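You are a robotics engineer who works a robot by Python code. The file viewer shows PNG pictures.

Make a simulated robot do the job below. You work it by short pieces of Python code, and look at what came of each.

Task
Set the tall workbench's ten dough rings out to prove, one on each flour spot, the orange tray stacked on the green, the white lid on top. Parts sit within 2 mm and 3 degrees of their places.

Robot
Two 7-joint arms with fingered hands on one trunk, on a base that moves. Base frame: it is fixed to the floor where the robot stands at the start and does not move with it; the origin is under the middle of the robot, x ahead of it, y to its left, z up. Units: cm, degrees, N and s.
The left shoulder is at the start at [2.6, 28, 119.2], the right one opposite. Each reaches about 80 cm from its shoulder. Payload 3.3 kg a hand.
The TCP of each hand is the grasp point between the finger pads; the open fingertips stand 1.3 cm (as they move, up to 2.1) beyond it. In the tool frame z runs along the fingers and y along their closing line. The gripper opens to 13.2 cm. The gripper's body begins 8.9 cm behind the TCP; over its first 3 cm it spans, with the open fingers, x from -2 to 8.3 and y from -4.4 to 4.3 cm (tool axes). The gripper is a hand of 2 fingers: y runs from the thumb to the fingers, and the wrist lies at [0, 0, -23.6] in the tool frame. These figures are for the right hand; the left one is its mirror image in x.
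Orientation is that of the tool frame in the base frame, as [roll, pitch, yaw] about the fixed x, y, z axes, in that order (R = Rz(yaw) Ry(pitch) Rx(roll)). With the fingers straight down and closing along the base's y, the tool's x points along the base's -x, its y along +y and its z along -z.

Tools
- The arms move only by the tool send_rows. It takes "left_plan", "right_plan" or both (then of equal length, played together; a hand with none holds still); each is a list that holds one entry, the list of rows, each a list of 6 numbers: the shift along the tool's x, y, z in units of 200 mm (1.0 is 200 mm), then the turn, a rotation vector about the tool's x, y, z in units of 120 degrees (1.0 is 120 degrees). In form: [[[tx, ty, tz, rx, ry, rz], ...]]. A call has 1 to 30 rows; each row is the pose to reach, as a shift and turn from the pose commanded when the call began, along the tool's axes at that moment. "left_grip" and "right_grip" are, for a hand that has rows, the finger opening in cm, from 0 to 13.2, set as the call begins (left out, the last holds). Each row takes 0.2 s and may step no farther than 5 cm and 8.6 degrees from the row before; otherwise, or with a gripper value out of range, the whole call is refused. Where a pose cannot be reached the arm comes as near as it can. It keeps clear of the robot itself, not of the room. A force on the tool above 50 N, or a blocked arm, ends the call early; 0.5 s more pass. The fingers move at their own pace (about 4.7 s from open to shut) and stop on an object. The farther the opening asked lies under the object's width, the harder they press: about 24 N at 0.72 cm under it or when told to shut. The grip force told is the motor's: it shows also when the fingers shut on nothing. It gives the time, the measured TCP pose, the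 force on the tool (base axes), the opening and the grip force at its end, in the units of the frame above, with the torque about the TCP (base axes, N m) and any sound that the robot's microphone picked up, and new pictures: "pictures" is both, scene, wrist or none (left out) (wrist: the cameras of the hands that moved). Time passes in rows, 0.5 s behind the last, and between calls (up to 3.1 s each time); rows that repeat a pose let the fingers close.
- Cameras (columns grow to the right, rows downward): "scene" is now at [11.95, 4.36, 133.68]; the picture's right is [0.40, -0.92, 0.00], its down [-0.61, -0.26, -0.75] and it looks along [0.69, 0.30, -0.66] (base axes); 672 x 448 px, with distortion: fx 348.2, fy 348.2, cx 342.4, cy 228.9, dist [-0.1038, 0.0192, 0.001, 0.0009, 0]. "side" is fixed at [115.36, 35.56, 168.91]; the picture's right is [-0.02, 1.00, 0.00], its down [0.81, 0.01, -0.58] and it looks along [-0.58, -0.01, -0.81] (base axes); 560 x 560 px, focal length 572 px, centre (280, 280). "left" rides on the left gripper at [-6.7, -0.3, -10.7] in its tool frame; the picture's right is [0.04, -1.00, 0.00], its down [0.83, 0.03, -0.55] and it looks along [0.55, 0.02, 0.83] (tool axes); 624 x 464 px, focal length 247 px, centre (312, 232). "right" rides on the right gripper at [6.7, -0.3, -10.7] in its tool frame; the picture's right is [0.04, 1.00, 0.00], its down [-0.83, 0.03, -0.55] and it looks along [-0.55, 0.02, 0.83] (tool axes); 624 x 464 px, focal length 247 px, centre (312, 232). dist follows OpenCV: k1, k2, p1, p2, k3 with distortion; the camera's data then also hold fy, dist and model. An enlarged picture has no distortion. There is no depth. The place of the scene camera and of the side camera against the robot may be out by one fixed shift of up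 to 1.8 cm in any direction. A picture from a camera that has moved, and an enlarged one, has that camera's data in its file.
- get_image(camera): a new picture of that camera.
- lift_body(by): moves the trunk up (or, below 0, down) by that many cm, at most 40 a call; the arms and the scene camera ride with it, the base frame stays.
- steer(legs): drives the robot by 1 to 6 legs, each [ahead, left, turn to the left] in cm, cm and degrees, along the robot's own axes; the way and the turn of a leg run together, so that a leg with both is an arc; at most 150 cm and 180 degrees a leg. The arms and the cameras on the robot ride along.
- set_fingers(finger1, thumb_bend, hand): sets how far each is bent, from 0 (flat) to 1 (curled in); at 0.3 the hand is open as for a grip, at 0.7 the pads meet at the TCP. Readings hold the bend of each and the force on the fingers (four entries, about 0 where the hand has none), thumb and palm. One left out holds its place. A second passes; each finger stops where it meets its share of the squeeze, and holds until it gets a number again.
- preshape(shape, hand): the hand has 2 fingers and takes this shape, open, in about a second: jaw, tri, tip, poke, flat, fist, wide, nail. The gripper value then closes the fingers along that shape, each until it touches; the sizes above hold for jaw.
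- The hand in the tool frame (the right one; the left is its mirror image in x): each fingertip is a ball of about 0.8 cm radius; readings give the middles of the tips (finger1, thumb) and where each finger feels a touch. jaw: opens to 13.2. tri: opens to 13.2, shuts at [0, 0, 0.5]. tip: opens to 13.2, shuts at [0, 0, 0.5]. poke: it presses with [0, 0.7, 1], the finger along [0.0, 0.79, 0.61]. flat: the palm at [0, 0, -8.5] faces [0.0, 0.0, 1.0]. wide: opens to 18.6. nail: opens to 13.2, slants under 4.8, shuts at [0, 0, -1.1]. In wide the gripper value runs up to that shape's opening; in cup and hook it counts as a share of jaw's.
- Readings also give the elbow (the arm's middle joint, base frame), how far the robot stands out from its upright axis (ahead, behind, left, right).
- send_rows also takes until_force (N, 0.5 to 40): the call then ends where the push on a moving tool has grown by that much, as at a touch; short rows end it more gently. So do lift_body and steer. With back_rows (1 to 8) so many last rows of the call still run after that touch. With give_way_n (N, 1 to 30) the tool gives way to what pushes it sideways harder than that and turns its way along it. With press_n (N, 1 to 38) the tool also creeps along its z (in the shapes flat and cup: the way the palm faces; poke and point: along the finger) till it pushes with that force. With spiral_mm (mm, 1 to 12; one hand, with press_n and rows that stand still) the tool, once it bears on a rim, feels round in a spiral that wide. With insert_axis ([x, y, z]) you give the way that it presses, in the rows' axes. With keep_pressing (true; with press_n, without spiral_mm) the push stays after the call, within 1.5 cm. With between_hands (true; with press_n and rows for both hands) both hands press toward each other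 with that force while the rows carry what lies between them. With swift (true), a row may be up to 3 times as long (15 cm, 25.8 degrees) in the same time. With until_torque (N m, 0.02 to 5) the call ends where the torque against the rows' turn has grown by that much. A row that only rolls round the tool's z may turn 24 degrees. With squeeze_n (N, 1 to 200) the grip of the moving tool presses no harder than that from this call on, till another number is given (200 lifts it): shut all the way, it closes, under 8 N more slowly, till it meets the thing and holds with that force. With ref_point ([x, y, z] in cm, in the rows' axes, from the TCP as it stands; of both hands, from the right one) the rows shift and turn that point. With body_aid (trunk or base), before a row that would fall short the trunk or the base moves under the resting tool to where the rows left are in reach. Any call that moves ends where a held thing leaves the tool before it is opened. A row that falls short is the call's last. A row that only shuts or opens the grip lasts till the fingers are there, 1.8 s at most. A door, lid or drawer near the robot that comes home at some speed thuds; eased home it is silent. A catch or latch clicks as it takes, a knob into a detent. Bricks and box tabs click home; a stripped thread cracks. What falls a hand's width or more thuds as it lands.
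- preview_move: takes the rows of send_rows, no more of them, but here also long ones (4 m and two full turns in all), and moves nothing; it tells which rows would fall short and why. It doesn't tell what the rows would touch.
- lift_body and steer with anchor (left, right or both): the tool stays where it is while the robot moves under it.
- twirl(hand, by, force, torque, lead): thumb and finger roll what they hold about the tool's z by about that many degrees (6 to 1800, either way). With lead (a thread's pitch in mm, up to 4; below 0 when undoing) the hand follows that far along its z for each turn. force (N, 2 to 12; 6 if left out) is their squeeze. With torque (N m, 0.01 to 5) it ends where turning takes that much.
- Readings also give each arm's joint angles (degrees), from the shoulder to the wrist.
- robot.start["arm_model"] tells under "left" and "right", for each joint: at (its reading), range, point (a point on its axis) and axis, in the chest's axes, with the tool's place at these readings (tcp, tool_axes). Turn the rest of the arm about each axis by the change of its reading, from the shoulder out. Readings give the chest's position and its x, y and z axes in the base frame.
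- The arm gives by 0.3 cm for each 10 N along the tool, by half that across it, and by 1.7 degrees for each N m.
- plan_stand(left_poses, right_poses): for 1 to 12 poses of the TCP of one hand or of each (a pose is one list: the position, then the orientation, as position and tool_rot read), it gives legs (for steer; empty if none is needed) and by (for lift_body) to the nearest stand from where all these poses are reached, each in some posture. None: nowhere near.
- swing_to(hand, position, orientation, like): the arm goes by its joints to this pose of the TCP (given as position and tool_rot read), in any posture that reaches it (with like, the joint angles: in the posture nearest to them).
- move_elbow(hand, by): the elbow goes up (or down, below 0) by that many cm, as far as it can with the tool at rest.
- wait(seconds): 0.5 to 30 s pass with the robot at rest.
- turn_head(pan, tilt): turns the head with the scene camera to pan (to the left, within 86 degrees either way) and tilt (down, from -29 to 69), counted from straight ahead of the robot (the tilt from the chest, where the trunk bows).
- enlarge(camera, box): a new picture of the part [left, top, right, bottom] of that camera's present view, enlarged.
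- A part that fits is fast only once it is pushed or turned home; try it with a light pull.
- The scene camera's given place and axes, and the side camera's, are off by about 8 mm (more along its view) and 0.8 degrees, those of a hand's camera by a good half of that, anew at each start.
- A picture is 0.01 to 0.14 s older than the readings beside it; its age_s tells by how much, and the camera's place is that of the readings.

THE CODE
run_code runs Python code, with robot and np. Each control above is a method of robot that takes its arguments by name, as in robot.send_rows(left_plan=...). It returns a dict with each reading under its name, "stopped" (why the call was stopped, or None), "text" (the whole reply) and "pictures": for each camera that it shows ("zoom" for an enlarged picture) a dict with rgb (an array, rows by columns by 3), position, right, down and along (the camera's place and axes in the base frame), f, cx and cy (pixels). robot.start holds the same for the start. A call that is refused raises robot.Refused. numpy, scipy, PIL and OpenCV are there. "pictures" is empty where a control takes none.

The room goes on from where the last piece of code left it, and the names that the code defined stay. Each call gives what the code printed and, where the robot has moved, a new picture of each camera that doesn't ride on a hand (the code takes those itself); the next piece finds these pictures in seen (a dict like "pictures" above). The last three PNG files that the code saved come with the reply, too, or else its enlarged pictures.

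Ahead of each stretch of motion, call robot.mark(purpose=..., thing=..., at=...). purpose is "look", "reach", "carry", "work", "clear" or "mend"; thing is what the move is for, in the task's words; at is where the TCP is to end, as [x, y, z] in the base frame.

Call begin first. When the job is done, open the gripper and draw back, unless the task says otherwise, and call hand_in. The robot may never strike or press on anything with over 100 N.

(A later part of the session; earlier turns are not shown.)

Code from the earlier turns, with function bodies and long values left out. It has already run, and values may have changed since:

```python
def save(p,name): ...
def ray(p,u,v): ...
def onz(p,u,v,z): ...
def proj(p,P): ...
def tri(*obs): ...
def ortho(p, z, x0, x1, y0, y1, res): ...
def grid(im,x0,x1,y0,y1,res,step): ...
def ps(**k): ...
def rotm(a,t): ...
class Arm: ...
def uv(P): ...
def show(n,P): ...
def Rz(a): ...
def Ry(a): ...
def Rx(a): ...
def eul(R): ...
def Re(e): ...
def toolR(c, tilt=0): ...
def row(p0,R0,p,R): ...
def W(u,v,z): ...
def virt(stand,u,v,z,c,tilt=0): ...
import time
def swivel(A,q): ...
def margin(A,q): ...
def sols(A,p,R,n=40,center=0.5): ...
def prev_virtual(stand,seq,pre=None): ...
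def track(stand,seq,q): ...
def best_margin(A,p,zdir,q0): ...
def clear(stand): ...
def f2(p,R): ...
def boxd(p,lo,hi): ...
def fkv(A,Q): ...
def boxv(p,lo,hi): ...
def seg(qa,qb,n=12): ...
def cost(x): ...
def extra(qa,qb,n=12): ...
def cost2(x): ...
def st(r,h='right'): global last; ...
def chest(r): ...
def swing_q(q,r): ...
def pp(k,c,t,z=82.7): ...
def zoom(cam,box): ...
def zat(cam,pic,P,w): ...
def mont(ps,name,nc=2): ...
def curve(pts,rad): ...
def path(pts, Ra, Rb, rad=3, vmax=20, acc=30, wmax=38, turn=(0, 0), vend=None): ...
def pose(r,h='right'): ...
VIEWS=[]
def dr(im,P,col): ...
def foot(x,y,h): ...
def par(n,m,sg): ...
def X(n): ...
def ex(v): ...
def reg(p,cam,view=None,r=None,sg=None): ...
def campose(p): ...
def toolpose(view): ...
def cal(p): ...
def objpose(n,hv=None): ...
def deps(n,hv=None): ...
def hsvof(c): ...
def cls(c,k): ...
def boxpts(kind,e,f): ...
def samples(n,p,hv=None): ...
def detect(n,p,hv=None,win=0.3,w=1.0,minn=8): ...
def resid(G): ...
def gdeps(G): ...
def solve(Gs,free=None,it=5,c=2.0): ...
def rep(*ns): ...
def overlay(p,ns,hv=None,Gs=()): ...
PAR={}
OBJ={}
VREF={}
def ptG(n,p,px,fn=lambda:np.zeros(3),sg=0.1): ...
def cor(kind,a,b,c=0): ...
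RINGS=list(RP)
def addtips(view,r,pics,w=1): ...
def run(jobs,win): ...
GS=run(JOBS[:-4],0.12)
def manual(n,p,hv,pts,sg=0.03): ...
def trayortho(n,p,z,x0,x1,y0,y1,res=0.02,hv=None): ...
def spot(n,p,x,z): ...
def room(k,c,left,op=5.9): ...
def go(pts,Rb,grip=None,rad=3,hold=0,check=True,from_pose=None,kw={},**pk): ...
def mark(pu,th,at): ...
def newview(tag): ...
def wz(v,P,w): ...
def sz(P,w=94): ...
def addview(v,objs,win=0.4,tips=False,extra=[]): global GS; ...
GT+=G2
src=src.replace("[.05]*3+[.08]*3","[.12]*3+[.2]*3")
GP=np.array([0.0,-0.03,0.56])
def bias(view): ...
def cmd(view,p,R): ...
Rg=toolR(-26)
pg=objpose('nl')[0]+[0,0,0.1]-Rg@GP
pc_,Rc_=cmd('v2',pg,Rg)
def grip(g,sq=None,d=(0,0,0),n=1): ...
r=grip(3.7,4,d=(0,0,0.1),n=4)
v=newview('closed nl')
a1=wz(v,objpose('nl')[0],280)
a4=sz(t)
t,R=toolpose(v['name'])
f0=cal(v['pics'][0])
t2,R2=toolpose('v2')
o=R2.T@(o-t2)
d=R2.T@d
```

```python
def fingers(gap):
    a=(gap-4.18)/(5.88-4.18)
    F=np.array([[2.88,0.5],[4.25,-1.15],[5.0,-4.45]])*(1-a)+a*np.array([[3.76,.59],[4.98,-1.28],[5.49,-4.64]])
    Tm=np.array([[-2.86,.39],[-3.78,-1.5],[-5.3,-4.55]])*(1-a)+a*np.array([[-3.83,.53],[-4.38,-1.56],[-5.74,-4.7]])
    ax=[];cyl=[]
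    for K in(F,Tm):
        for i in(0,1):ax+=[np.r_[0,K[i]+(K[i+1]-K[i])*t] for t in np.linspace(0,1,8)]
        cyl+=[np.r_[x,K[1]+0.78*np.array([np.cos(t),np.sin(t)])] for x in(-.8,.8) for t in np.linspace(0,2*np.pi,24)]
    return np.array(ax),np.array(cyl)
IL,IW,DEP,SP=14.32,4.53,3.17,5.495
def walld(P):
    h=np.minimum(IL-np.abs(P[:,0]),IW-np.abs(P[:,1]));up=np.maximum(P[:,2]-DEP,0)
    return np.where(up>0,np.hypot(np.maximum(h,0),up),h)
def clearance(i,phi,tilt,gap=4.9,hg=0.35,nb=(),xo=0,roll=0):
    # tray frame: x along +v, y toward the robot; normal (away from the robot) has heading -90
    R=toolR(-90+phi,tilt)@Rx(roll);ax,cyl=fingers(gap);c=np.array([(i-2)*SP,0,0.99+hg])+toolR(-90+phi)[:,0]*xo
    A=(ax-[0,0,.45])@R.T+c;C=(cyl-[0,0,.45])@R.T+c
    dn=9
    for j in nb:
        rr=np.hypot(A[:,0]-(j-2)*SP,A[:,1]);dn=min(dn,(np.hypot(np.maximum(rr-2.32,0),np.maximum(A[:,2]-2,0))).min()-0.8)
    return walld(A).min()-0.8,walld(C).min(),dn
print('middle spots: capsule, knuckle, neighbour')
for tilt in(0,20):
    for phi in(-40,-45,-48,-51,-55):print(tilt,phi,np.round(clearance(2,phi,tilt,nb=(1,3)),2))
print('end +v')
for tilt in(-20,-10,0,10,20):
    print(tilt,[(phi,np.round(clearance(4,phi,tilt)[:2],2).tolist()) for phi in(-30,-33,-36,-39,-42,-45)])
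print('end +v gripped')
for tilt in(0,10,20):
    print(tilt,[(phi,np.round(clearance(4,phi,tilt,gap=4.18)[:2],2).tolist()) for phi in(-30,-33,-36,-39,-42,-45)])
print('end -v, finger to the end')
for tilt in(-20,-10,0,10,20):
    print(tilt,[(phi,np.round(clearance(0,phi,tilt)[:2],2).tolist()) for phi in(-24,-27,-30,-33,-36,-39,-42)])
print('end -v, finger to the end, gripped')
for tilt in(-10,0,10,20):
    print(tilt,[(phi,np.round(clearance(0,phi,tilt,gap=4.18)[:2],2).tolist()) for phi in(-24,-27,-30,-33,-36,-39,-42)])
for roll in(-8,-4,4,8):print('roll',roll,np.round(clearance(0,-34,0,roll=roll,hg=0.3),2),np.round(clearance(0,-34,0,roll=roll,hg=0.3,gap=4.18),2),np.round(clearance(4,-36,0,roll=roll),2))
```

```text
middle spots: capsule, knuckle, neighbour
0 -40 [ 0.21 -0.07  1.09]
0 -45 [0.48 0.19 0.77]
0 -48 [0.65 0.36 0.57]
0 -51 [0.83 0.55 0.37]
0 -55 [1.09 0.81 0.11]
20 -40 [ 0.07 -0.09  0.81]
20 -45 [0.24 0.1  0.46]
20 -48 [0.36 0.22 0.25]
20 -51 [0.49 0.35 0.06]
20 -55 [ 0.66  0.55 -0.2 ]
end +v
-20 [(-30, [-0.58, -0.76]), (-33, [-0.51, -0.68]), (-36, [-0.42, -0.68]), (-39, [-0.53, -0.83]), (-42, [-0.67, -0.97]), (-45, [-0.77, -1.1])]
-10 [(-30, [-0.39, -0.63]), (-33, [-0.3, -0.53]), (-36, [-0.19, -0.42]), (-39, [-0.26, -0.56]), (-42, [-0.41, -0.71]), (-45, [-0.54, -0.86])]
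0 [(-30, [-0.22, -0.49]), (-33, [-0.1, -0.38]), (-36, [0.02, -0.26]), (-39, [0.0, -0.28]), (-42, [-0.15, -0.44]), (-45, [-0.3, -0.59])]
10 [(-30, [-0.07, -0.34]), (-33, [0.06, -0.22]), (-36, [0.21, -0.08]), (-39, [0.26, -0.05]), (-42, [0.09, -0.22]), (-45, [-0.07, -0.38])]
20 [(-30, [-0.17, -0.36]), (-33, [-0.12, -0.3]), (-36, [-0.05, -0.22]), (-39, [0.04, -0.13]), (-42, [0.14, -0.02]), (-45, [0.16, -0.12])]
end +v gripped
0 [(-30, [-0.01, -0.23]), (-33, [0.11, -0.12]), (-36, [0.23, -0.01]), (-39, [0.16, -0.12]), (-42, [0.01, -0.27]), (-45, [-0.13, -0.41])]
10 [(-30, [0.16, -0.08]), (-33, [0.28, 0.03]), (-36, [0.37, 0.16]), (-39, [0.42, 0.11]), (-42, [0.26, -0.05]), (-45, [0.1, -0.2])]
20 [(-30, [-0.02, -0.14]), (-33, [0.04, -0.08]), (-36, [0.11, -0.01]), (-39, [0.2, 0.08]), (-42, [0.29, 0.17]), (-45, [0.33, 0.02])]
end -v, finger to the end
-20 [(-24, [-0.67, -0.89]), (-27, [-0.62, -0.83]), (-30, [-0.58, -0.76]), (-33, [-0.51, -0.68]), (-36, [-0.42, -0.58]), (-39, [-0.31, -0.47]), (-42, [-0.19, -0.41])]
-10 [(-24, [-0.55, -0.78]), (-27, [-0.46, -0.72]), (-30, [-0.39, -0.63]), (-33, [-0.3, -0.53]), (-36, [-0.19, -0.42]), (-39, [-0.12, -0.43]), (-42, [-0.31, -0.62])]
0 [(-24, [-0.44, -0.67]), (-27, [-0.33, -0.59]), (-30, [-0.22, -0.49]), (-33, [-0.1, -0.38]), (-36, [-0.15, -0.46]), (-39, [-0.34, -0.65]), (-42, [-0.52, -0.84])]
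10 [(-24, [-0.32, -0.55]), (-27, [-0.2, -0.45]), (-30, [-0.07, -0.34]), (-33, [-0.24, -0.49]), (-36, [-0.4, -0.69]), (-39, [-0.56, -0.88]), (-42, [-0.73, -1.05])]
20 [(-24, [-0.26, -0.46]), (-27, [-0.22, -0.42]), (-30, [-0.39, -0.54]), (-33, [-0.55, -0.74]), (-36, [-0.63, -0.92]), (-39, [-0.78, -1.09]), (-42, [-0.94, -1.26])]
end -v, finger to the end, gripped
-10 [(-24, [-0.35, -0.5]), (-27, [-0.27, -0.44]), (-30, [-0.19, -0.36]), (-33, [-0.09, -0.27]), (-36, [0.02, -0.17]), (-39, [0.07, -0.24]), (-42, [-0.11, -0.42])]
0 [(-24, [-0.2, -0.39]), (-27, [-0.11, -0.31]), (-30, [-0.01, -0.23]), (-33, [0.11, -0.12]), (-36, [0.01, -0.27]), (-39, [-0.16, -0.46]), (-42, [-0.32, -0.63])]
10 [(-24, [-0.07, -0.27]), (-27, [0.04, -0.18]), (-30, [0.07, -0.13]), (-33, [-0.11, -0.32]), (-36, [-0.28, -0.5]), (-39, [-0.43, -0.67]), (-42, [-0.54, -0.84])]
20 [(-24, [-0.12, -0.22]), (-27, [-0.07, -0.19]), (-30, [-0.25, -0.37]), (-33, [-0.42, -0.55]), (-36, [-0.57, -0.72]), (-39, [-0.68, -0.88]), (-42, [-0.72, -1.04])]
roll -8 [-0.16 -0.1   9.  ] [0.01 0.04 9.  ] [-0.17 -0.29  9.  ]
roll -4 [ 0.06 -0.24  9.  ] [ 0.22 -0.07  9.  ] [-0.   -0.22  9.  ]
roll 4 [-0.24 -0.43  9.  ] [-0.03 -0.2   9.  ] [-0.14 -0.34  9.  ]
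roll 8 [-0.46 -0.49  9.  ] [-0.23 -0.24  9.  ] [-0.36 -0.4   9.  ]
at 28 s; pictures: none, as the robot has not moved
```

```python
for hg in(0.45,0.65,0.85):
    for i in(4,0):
        for roll in(0,-4):
            res=[]
            for tilt in range(-20,26,5):
                b=max(((sum(clearance(i,phi,tilt,gap=4.8,hg=hg,roll=roll)[:2]),phi) for phi in range(-48,-22,2)))
                res.append((b[0],tilt,b[1]))
            b=max(res);print(hg,i,'roll',roll,'tilt,phi',b[1:],np.round(clearance(i,b[2],b[1],gap=4.8,hg=hg,roll=roll)[:2],2),'gripped',np.round(clearance(i,b[2],b[1],gap=4.18,hg=hg,roll=roll)[:2],2),[(t_,p_,round(c_/2,2)) for c_,t_,p_ in res if t_ in(0,15,20)])
```

```text
0.45 4 roll 0 tilt,phi (10, -38) [0.35 0.05] gripped [0.48 0.17] [(0, -38, np.float64(-0.05)), (15, -40, np.float64(0.18)), (20, -42, np.float64(0.11))]
0.45 4 roll -4 tilt,phi (5, -36) [ 0.17 -0.08] gripped [0.3  0.05] [(0, -34, np.float64(-0.01)), (15, -40, np.float64(-0.01)), (20, -42, np.float64(-0.04))]
0.45 0 roll 0 tilt,phi (-5, -36) [-0.01 -0.31] gripped [ 0.14 -0.16] [(0, -34, np.float64(-0.16)), (15, -28, np.float64(-0.18)), (20, -26, np.float64(-0.27))]
0.45 0 roll -4 tilt,phi (0, -34) [ 0.1  -0.18] gripped [ 0.23 -0.03] [(0, -34, np.float64(-0.04)), (15, -30, np.float64(-0.28)), (20, -28, np.float64(-0.41))]
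0.65 4 roll 0 tilt,phi (15, -40) [0.37 0.09] gripped [0.52 0.23] [(0, -38, np.float64(0.01)), (15, -40, np.float64(0.23)), (20, -42, np.float64(0.19))]
0.65 4 roll -4 tilt,phi (5, -36) [ 0.23 -0.05] gripped [0.36 0.07] [(0, -34, np.float64(0.06)), (15, -40, np.float64(0.04)), (20, -42, np.float64(0.0))]
0.65 0 roll 0 tilt,phi (10, -30) [-0.03 -0.25] gripped [ 0.17 -0.11] [(0, -34, np.float64(-0.14)), (15, -28, np.float64(-0.16)), (20, -26, np.float64(-0.23))]
0.65 0 roll -4 tilt,phi (0, -34) [ 0.17 -0.11] gripped [0.28 0.  ] [(0, -34, np.float64(0.03)), (15, -30, np.float64(-0.22)), (20, -30, np.float64(-0.32))]
0.85 4 roll 0 tilt,phi (15, -40) [0.38 0.16] gripped [0.55 0.31] [(0, -38, np.float64(0.08)), (15, -40, np.float64(0.27)), (20, -42, np.float64(0.25))]
0.85 4 roll -4 tilt,phi (5, -34) [0.29 0.02] gripped [0.45 0.18] [(0, -34, np.float64(0.13)), (15, -38, np.float64(0.1)), (20, -42, np.float64(0.11))]
0.85 0 roll 0 tilt,phi (15, -28) [-0.01 -0.16] gripped [ 0.19 -0.02] [(0, -34, np.float64(-0.09)), (15, -28, np.float64(-0.09)), (20, -26, np.float64(-0.17))]
0.85 0 roll -4 tilt,phi (-5, -36) [0.23 0.02] gripped [0.37 0.1 ] [(0, -32, np.float64(0.12)), (15, -32, np.float64(-0.14)), (20, -30, np.float64(-0.21))]
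at 28 s; pictures: none, as the robot has not moved
```

```python
def spotpos(n,i):
    t,R=objpose(n);return t+R@np.array([(i-2)*5.52/14.633*X('tray')[0],0,-X('floor')[0]+X('ring')[1]*X('ring')[2]])
def hold(n,view,name,kind='ring',col='ring'):
    t,R=toolpose(view);to,Ro=objpose(n);OBJ[name]=dict(kind=kind,col=col,parent='hand',R0=R.T@Ro);par(name,np.r_[R.T@(to-t),0,0,0],[.2,.2,.2,3,3,1e-3 if kind=='ring' else 3])
par('floor',3.175,0.03)
hold('nl','v4','h_nl');rep('h_nl')
Rp=toolR(X('G')[2]-90-48);pp_=spotpos('G',2)-Rp@X('h_nl')[:3];print(pp_)
p0,R0=pose(last)
mark('carry','dough ring',pp_)
r=go([np.r_[p0[:2],89],np.r_[pp_[:2],89],pp_+[0,0,2]],Rp,rad=[(4,6),(6,3.5)],turn=(3,3))
def handview(tag,hn,tray,prev=None,extra_objs=[]):
    v=newview(tag);n=v['name'];t,R=toolpose(n);c=objpose(hn,n)[0]
    a1=wz(v,c,200);a2=wz(v,c,400);a4=sz(c);v['side']=[a4]
    return v,a1,a2,a4
v,a1,a2,a4=handview('hover g3','h_nl','G')
mont([overlay(p,['G','h_nl'],v['name']) for p in(v['pics'][0],a2,a4)],'a.png',3)
```

```text
h_nl [ 0.082 -0.019  0.776  0.     0.     0.   ] +- [0.]
[52.4  45.37 82.43]
t 31.5 stopped None | [52.24, 45.36, 84.23] [-179.9, 0.2, 64.9] F [0.4, -0.4, 0.8] gap 3.78 gf 3.0 q [110.4, -2.8, 123.9, 119.7, 52.7, 1.5, -80.8] chest [10.61, 13.53, 119.21]
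   rows 15 err [-0.16 -0.01 -0.2 ] tips [[-0.01, 2.65, 0.43], [0.02, -2.82, 0.32]] ff [2.5, 0.2, 0.1, 0.0, 2.6, 0.0]
at 32 s; pictures: scene, side, a.png
```

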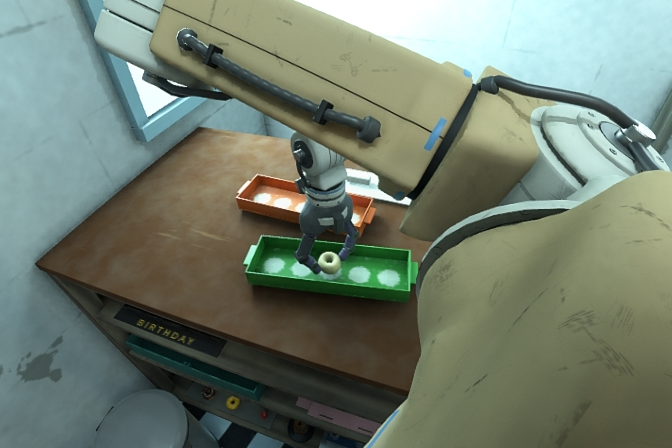

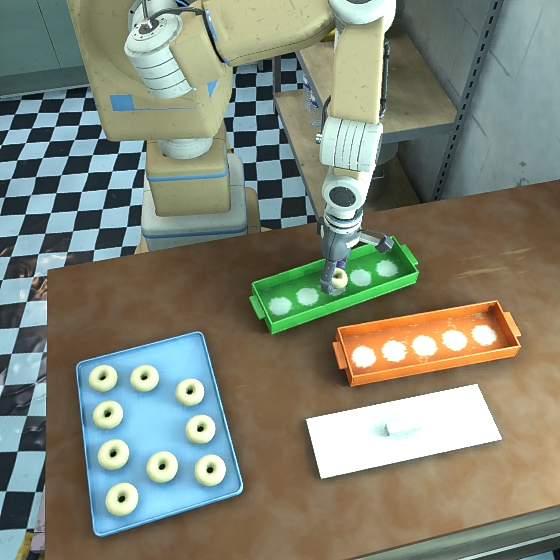

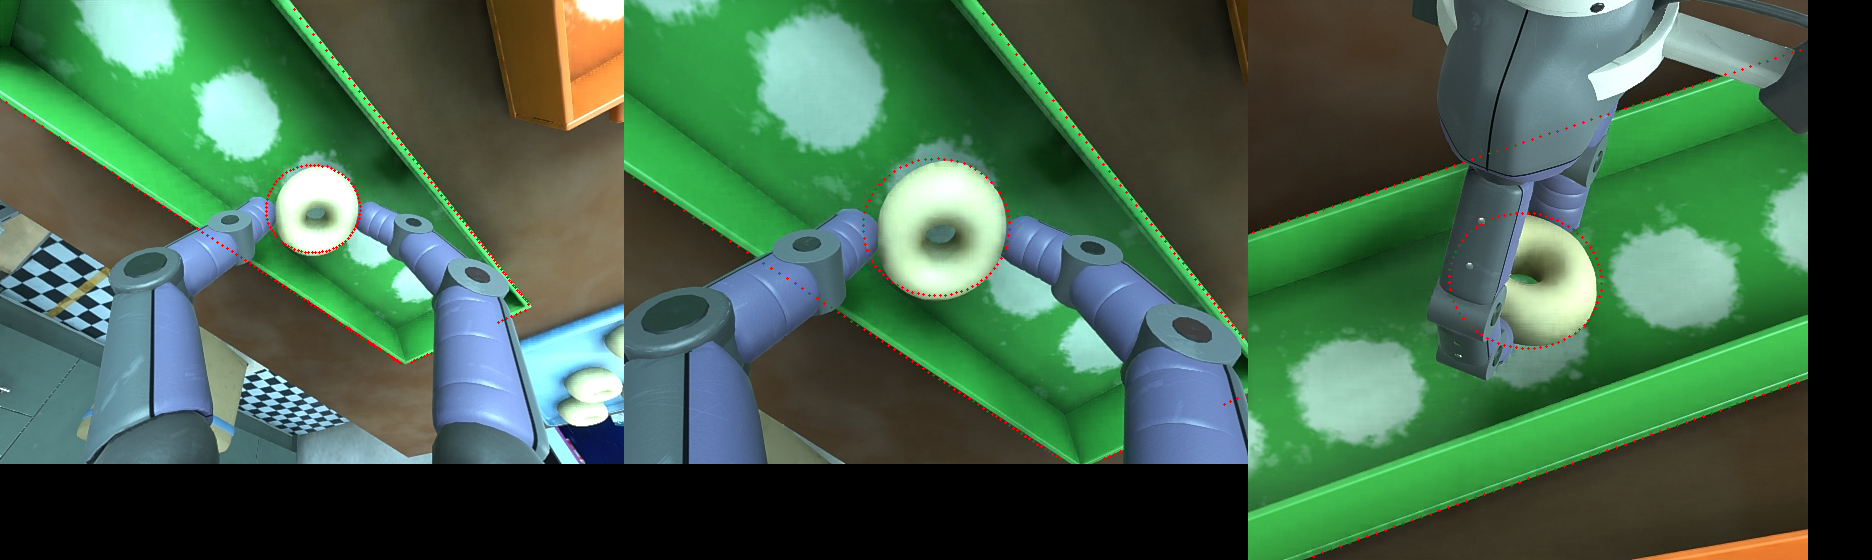

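```python
print(r['right_touch'])
b1=wz(v,objpose('h_nl',v['name'])[0],140)
b2=zoom('scene',[275,222,387,297]);b3=zoom('side',[315,255,362,302])
mont([b1,b2,b3],'a.png',2)
```

```text
[[0.08, 2.07, 0.44], [-0.21, -2.12, 0.43]]
at 32 s; pictures: a.png
```

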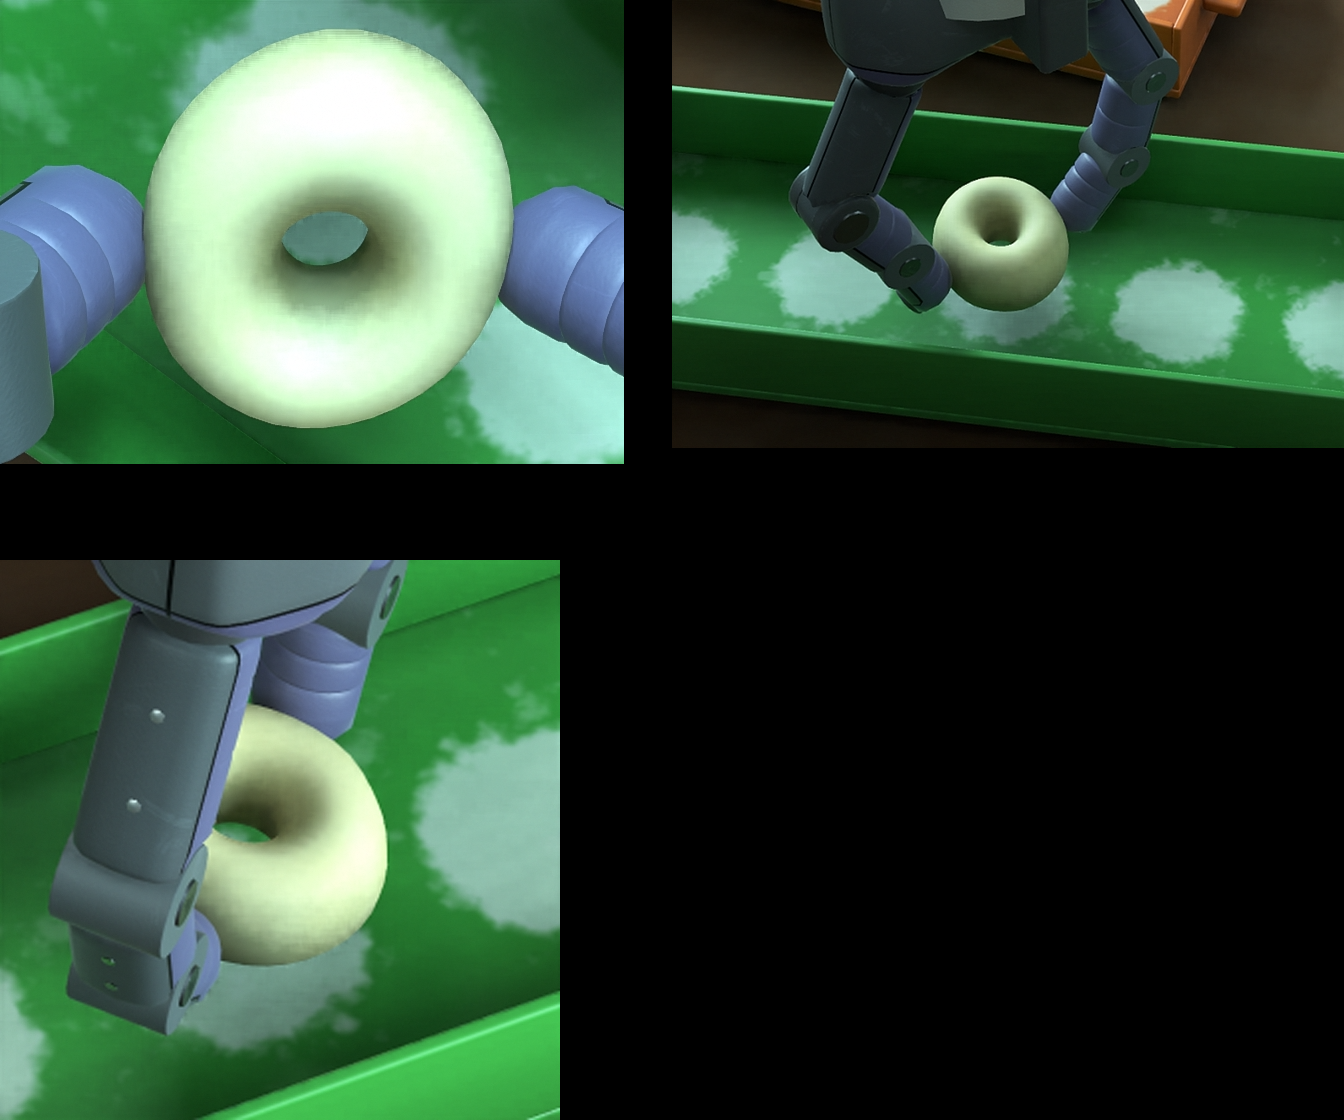

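```python
src=src.replace("def hsvof(c)","""def ringM(n):
    k=X('ring')[2]
    if 'e_'+n not in PAR:return np.diag([1,1,k])
    e=X('e_'+n);return np.array([[1+e[0],e[2],0],[e[2],1+e[1],0],[0,0,k*(1+e[3])]])
def hsvof(c)""")
src=src.replace("O=OBJ[n];d=[n,O['kind']]","O=OBJ[n];d=[n,O['kind']]+(['e_'+n] if 'e_'+n in PAR else [])")
src=src.replace("X('ring')[1]*X('ring')[2]],R","X('ring')[1]*ringM(n)[2,2]],R")
src=src.replace("nn=np.cross(tg,Rm*rad-ol/[1,1,k])","M=ringM(n);Mi=np.linalg.inv(M);nn=np.cross(tg,Rm*rad-ol@Mi)").replace("P=(Rm*rad+rr*nn)*[1,1,k];N=nn/[1,1,k]","P=(Rm*rad+rr*nn)@M;N=nn@Mi")
src=src.replace("ol=ol/[1,1,k];d=d/[1,1,k];","Mi=np.linalg.inv(ringM(n));ol=ol@Mi;d=d@Mi;").replace("np.linalg.norm(v/nv[:,None]/[1,1,k],axis=1)","np.linalg.norm((v/nv[:,None])@Mi,axis=1)")
exec(src)
par('e_h_nl',np.zeros(4),0.05)
reg(b3,'side');reg(b2,'scene','vs_'+v['name'],sg=[.2]*3+[.3]*3);X('vs_'+v['name'])[:]=X('vs3')
b4=reg(zoom('scene',[225,160,435,300]),'scene','vs_'+v['name'])
def addview(v,objs,win=0.4,extra=[],free=None,keep=True):
    global GS
    jobs=[(n,p,v['name'],0.5 if p['cam']=='scene' else 1) for p in v['pics']+extra for n in objs]
    base=GS+GT if free is None else []
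    Gn=run(jobs,win);solve(base+Gn,c=5,it=3,free=free);Gn=run(jobs,0.12);solve(base+Gn,it=4,free=free)
    if keep:GS=GS+Gn
    return Gn
t0=time.time()
Gn=addview(v,['G','O','h_nl'],extra=[a4,b3,b2,b4]);print(time.time()-t0)
rep('cam_side','cam_right','v1','v2','v3','v4','v5','zr','ztray','ring','tray','G','h_nl','e_h_nl')
t,R=objpose('G');print('ring in tray',R.T@(objpose('h_nl','v5')[0]-t))
mont([overlay(p,['G','h_nl','O'],v['name'],Gn) for p in(v['pics'][0],b1,b3,b2)],'a.png',2)
```

```text
3.6985065937042236
cam_side [ 0.352 -0.144  1.857  0.445  0.183  0.318] +- [0.17  0.123 0.281 0.059 0.101 0.125]
cam_right [-0.333  0.18   0.876  0.377  0.304 -0.156] +- [0.036 0.032 0.048 0.09  0.116 0.131]
v1 [ 0.176 -0.064 -0.027 -0.17   0.095  0.104] +- [0.056 0.057 0.055 0.092 0.09  0.086]
v2 [-0.048  0.056 -0.045  0.061  0.029 -0.037] +- [0.056 0.056 0.05  0.098 0.101 0.089]
v3 [-0.037 -0.029  0.027  0.057 -0.082  0.005] +- [0.055 0.056 0.053 0.103 0.111 0.091]
v4 [-0.043 -0.014  0.025  0.06  -0.14  -0.079] +- [0.056 0.056 0.055 0.11  0.121 0.095]
v5 [-0.04   0.027  0.028 -0.14  -0.109 -0.015] +- [0.087 0.089 0.054 0.106 0.106 0.095]
zr [81.339] +- [0.071]
ztray [83.878] +- [0.071]
ring [1.421 0.899 1.081] +- [0.012 0.01  0.01 ]
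tray [14.564  4.787  3.385] +- [0.045 0.015 0.017]
G [ 52.465  45.418 113.105] +- [0.093 0.087 0.154]
h_nl [ 0.014  0.124  0.733 -0.278  1.365  0.   ] +- [0.03  0.023 0.048 1.038 1.316 0.001]
e_h_nl [-0.069 -0.045  0.063  0.147] +- [0.004 0.004 0.002 0.024]
ring in tray [-0.01  0.16 -0.35]
at 32 s; pictures: a.png
```

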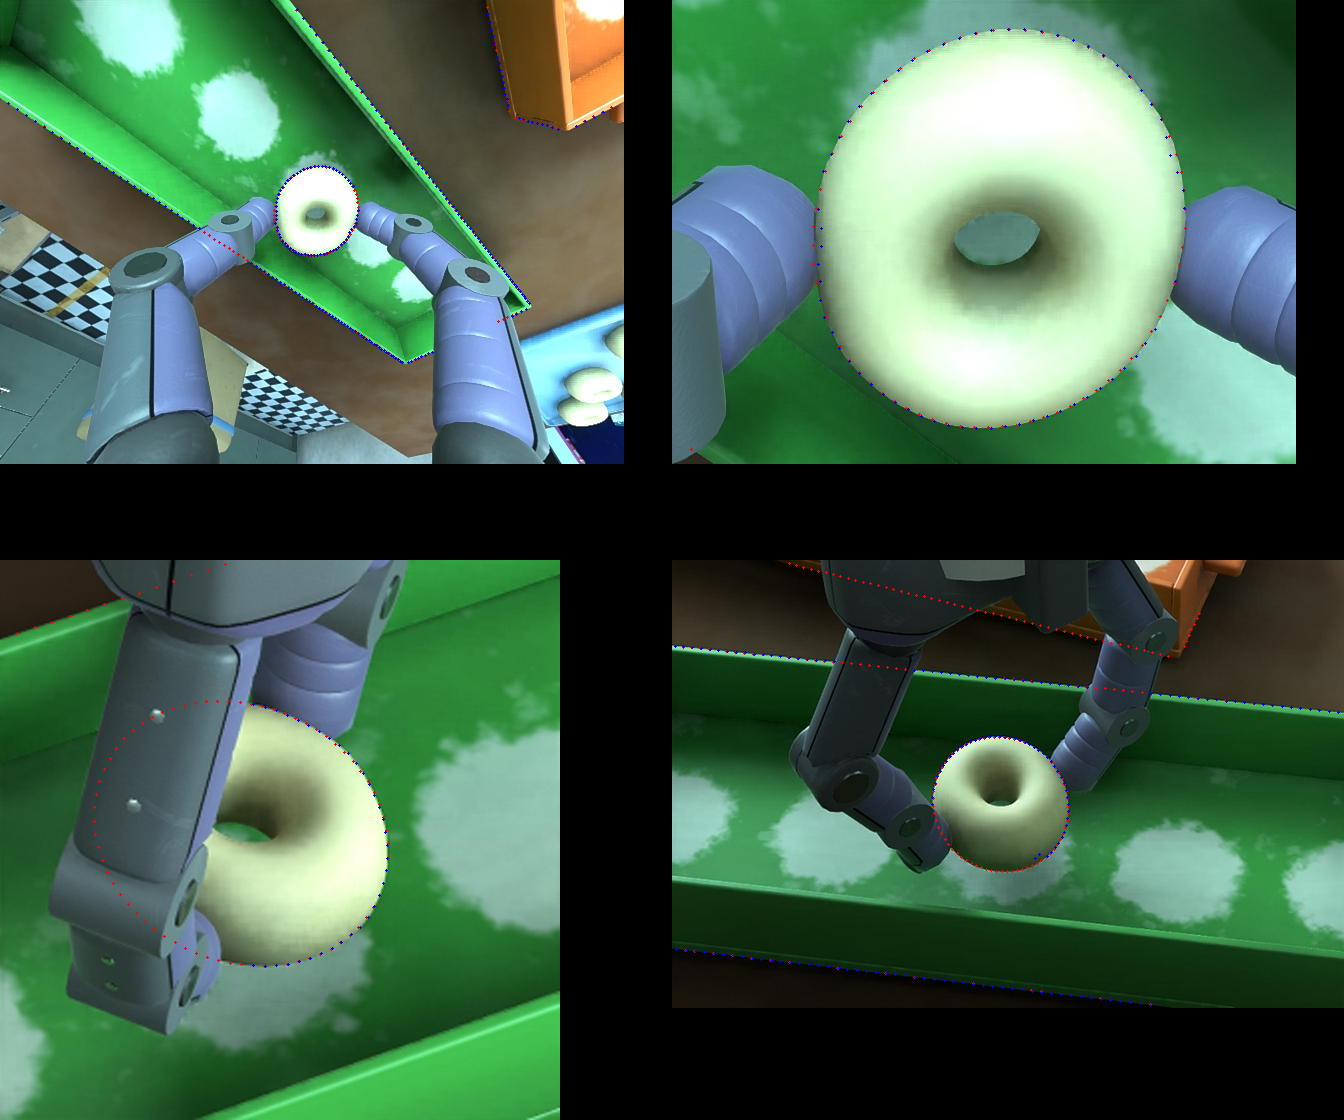

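```python
def ringrel(hn,view,tray,i):
    t,R=objpose(tray);c=R.T@(objpose(hn,view)[0]-t);c[0]-=(i-2)*5.52/14.633*X('tray')[0];c[2]+=X('floor')[0]-X('ring')[1]*ringM(hn)[2,2];return c
def lower(hn,view,tray,i,gapz=0.04):
    c=ringrel(hn,view,tray,i);d=-objpose(tray)[1]@(c-[0,0,gapz]);p0,R0=pose(last);print('rel',c,'move',d)
    return go([p0+[d[0],d[1],d[2]*0.4],p0+d],R0,vmax=4,acc=8,rad=0.5)
def measure(tag,hn,tray,i,win=0.4,full=False,others=[]):
    pv=VIEWS[-1].get('name');v=newview(tag);n=v['name']
    if np.linalg.norm(VREF[n][0]-VREF[pv][0])<5:X(n)[:]=X(pv)
    h2=hn.split('@')[0]+'@'+n;OBJ[h2]=dict(OBJ[hn]);par(h2,X(hn),[.15,.15,.1,2,2,1e-3]);par('e_'+h2,X('e_'+hn) if 'e_'+hn in PAR else np.zeros(4),0.03)
    c=objpose(h2,n)[0];wz(v,c,150);wz(v,c,400)
    sc=reg(robot.get_image(camera='scene')['pictures']['scene'],'scene','vs_'+n,sg=[.2]*3+[.3]*3);X('vs_'+n)[:]=X('vs3');PAR['vs_'+n]['m'][:]=X('vs3')
    ex_=[sz(c),reg(zat('scene',cal(sc),c,112),'scene','vs_'+n),reg(zat('scene',cal(sc),objpose(tray)[0],215),'scene','vs_'+n)];v['ex']=ex_
    Gn=addview(v,[tray,h2]+others,win,extra=ex_,free=None if full else {n,'vs_'+n,h2,'e_'+h2},keep=full)
    rep(n,h2,'e_'+h2);print('ring rel. spot',ringrel(h2,n,tray,i))
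    mont([overlay(p,[tray,h2],n) for p in(v['pics'][0],ex_[0],ex_[1])],'m.png',2)
    return h2,n
mark('carry','dough ring',pp_)
r=lower('h_nl','v5','G',2)
hn,vn=measure('down g3','h_nl','G',2)
```

```text
rel [-0.01  0.16  1.71] move [ 0.15  0.07 -1.67]
t 32.8 stopped None | [52.36, 45.57, 82.71] [-179.9, 0.1, 64.9] F [0.1, -0.9, -1.3] gap 3.78 gf 2.7 q [107.7, -2.0, 125.3, 117.3, 52.2, -0.3, -79.3] chest [10.6, 13.53, 119.21]
   rows 5 err [-0.03  0.14  0.15] tips [[-0.01, 2.65, 0.43], [0.02, -2.82, 0.32]] ff [2.7, 0.1, 0.0, 0.0, 2.6, 0.1]
v6 [ 0.064 -0.041 -0.116 -0.216 -0.105  0.031] +- [0.008 0.015 0.016 0.11  0.162 0.059]
h_nl@v6 [ 0.095 -0.011  0.704 -0.147  0.881  0.   ] +- [0.017 0.006 0.027 1.188 1.356 0.001]
e_h_nl@v6 [-0.07  -0.045  0.063  0.164] +- [0.004 0.005 0.003 0.022]
ring rel. spot [ 0.19 -0.07  0.06]
at 33 s; pictures: scene, side, m.png
```

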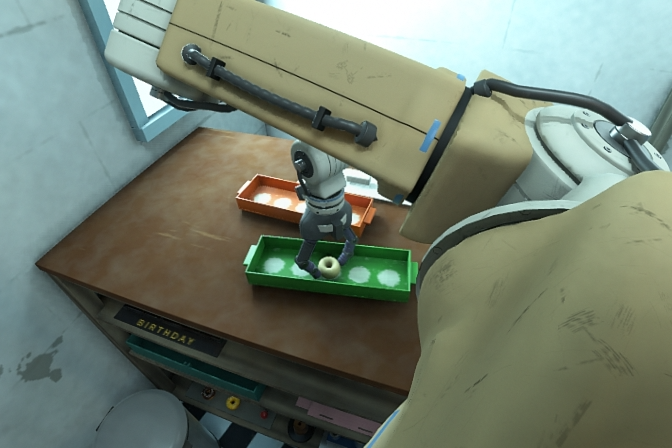

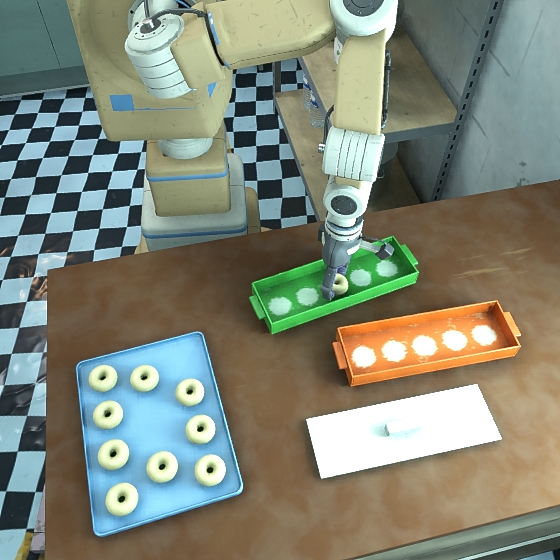

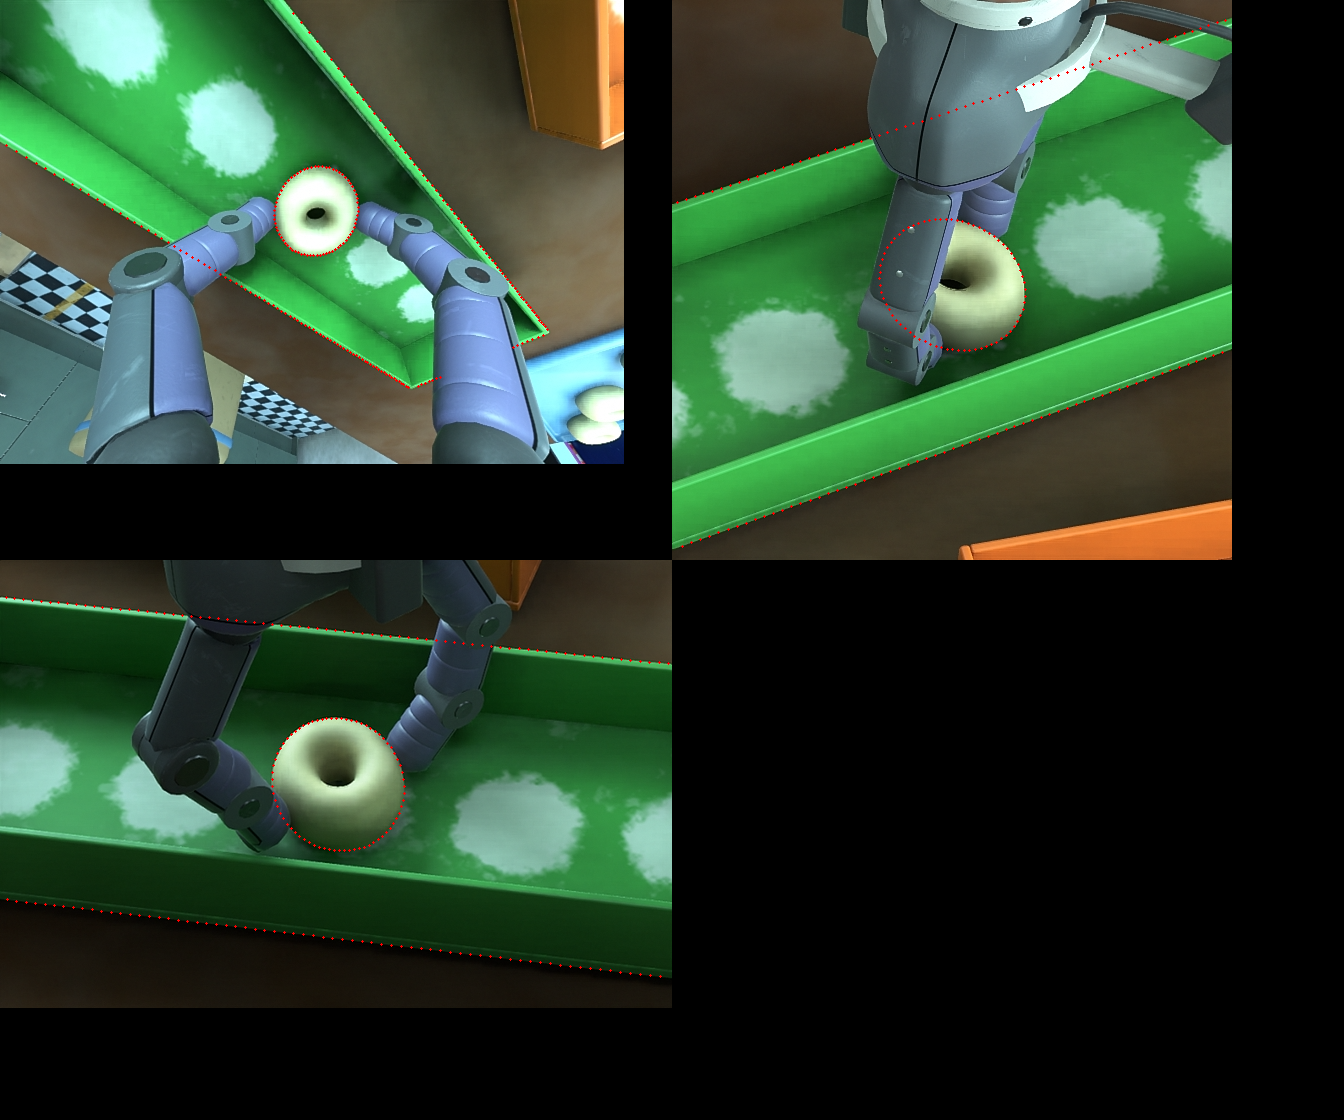

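```python
def nudge(d,n=2,**kw):
    R0=pose(last)[1];dl=R0.T@np.array(d)
    r=robot.send_rows(right_plan=[[list(np.r_[dl*(k+1)/n/20,0,0,0]) for k in range(n)]],**kw);st(r);print('   tips',r['right_fingertips'],'ff',r['right_finger forces']);return r
c=ringrel(hn,vn,'G',2)
r=nudge(-objpose('G')[1]@(c-[0,0,0.02]))
hn,vn=measure('down g3 b',hn,'G',2)
```

```text
t 33.5 stopped None | [52.54, 45.4, 82.64] [-179.9, 0.1, 64.9] F [0.2, -0.2, 0.5] gap 3.78 gf 2.9 q [107.6, -1.8, 125.3, 117.7, 52.3, -0.6, -79.8] chest [10.6, 13.52, 119.21]
   tips [[-0.01, 2.65, 0.43], [0.02, -2.82, 0.32]] ff [2.7, 0.1, 0.1, 0.0, 2.6, 0.0]
v7 [ 0.001 -0.132 -0.035 -0.164 -0.057  0.035] +- [0.008 0.015 0.016 0.11  0.161 0.06 ]
h_nl@v7 [ 0.119 -0.068  0.75   0.118  0.808  0.   ] +- [0.018 0.006 0.029 1.274 1.374 0.001]
e_h_nl@v7 [-0.072 -0.047  0.063  0.17 ] +- [0.004 0.005 0.003 0.023]
ring rel. spot [-0.04 -0.05  0.02]
at 34 s; pictures: scene, side, m.png
```

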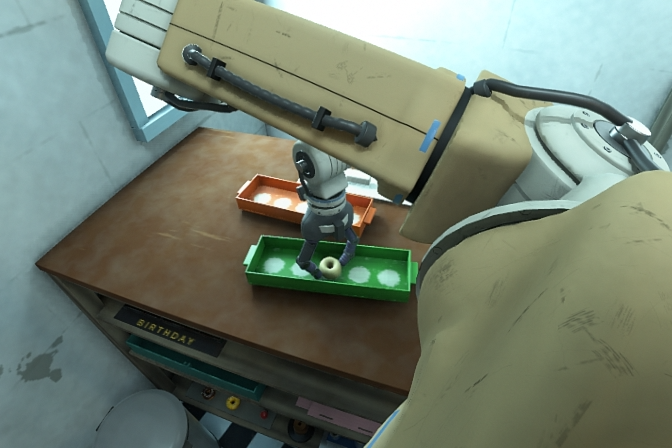

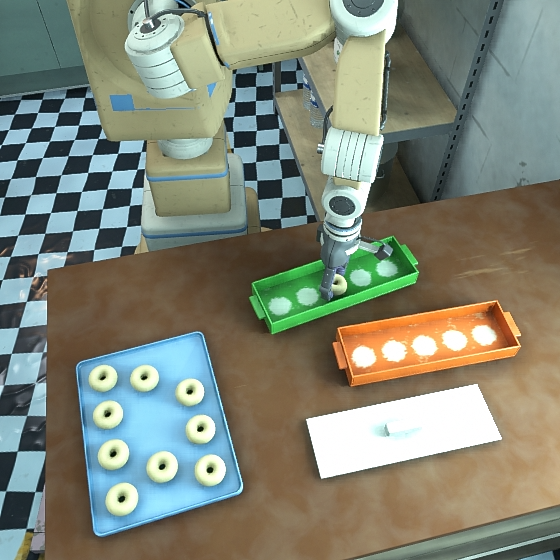

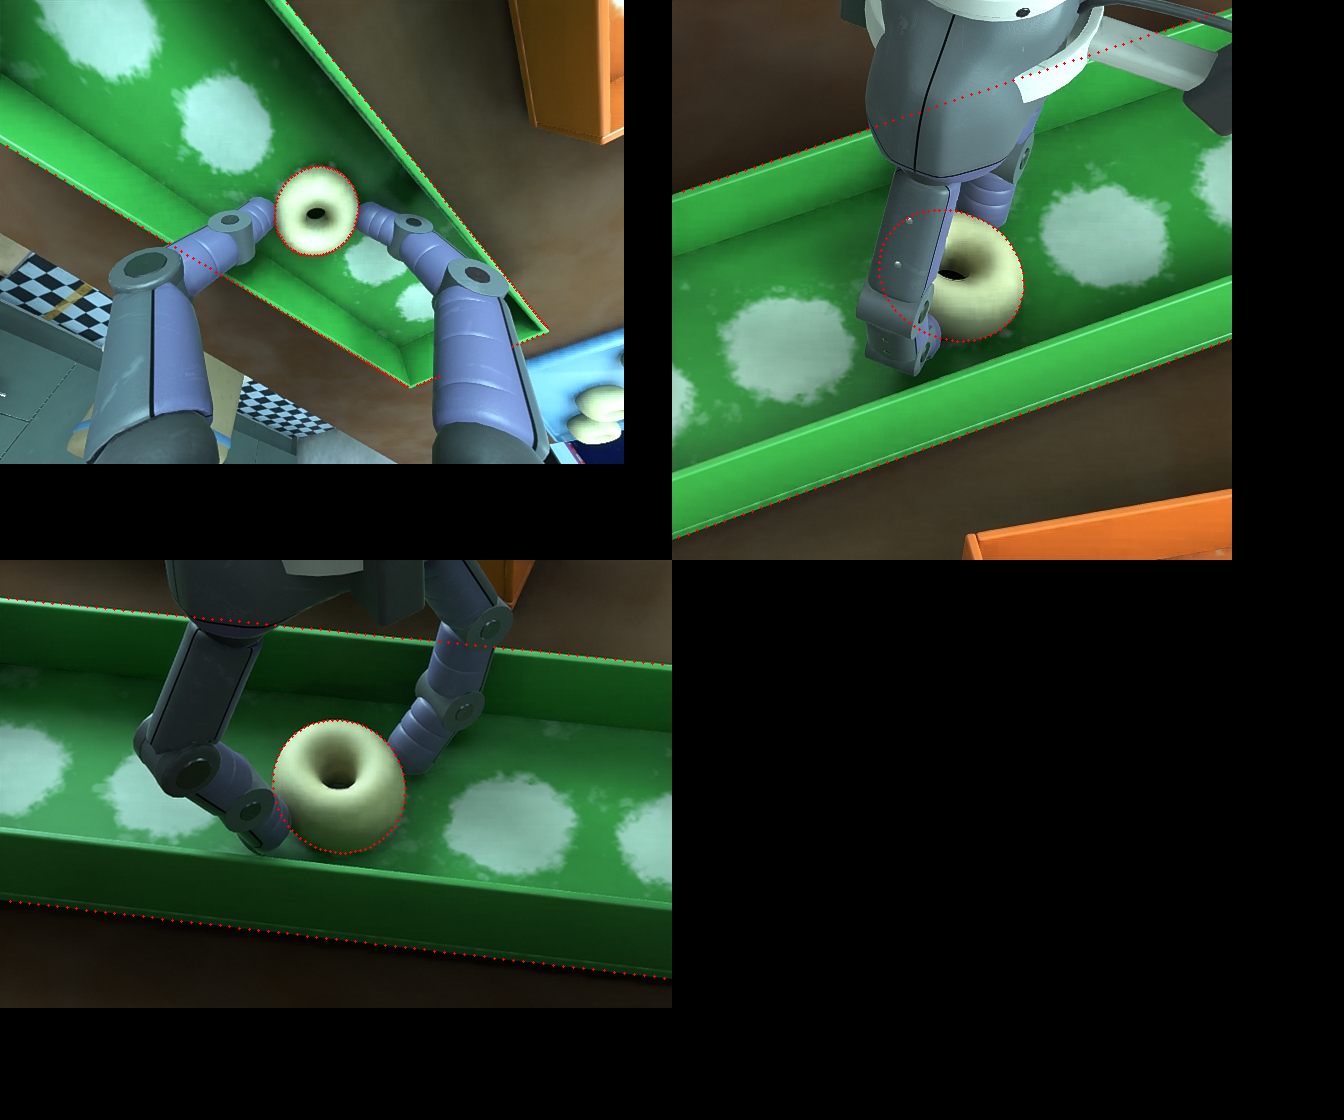

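```python
for v in VIEWS[2:]:
    t,R=VREF[v['name']];print(v['name'],[R.T@(p['position']-t) for p in v['pics']][:3],eul(R.T@v['pics'][0]['R']))
mark('clear','dough ring',pose(last)[0])
r=grip(5.0,n=2)
g=robot.get_image(camera='right');print(g.keys(),g['text'][:600])
hn,vn=measure('released g3',hn,'G',2)
```

```text
v2 [array([  6.77,  -0.17, -10.8 ]), array([  6.77,  -0.17, -10.8 ]), array([  6.77,  -0.17, -10.8 ])] [-33.73  -0.13  87.75]
v3 [array([  6.71,  -0.32, -10.61]), array([  6.71,  -0.32, -10.61])] [-33.53   0.18  87.58]
v4 [array([  6.71,  -0.3 , -10.61]), array([  6.71,  -0.3 , -10.61])] [-33.54   0.14  87.6 ]
v5 [array([  6.63,  -0.09, -10.73]), array([  6.63,  -0.09, -10.73]), array([  6.63,  -0.09, -10.73])] [-33.56   0.04  87.67]
v6 [array([  6.71,  -0.21, -10.77]), array([  6.71,  -0.21, -10.77]), array([  6.71,  -0.21, -10.77])] [-33.52  -0.01  87.7 ]
v7 [array([  6.74,  -0.28, -10.69]), array([  6.74,  -0.28, -10.69]), array([  6.74,  -0.28, -10.69])] [-33.62   0.04  87.71]
t 34.7 stopped None | [52.53, 45.42, 82.64] [-179.9, 0.1, 64.9] F [0.8, -0.2, -0.3] gap 5.0 gf 0.0 q [107.6, -1.8, 125.3, 117.7, 52.3, -0.6, -79.7] chest [10.6, 13.52, 119.21]
   tips [[0.02, 3.26, 0.56], [0.0, -3.45, 0.48]] ff [0.0, 0.0, 0.0, 0.0, 0.0, 0.0] bend [0.55, 0.55]
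dict_keys(['stopped', 'text', 'taken', 'pictures']) taken
v8 [-0.006 -0.134 -0.034 -0.16  -0.035  0.03 ] +- [0.009 0.016 0.015 0.11  0.163 0.065]
h_nl@v8 [ 0.116 -0.095  0.759 -0.183  0.608  0.   ] +- [0.018 0.006 0.028 1.078 1.196 0.001]
e_h_nl@v8 [-0.008 -0.004  0.008  0.177] +- [0.004 0.005 0.003 0.023]
ring rel. spot [ 0.   -0.02 -0.  ]
at 35 s; pictures: scene, side, m.png
```

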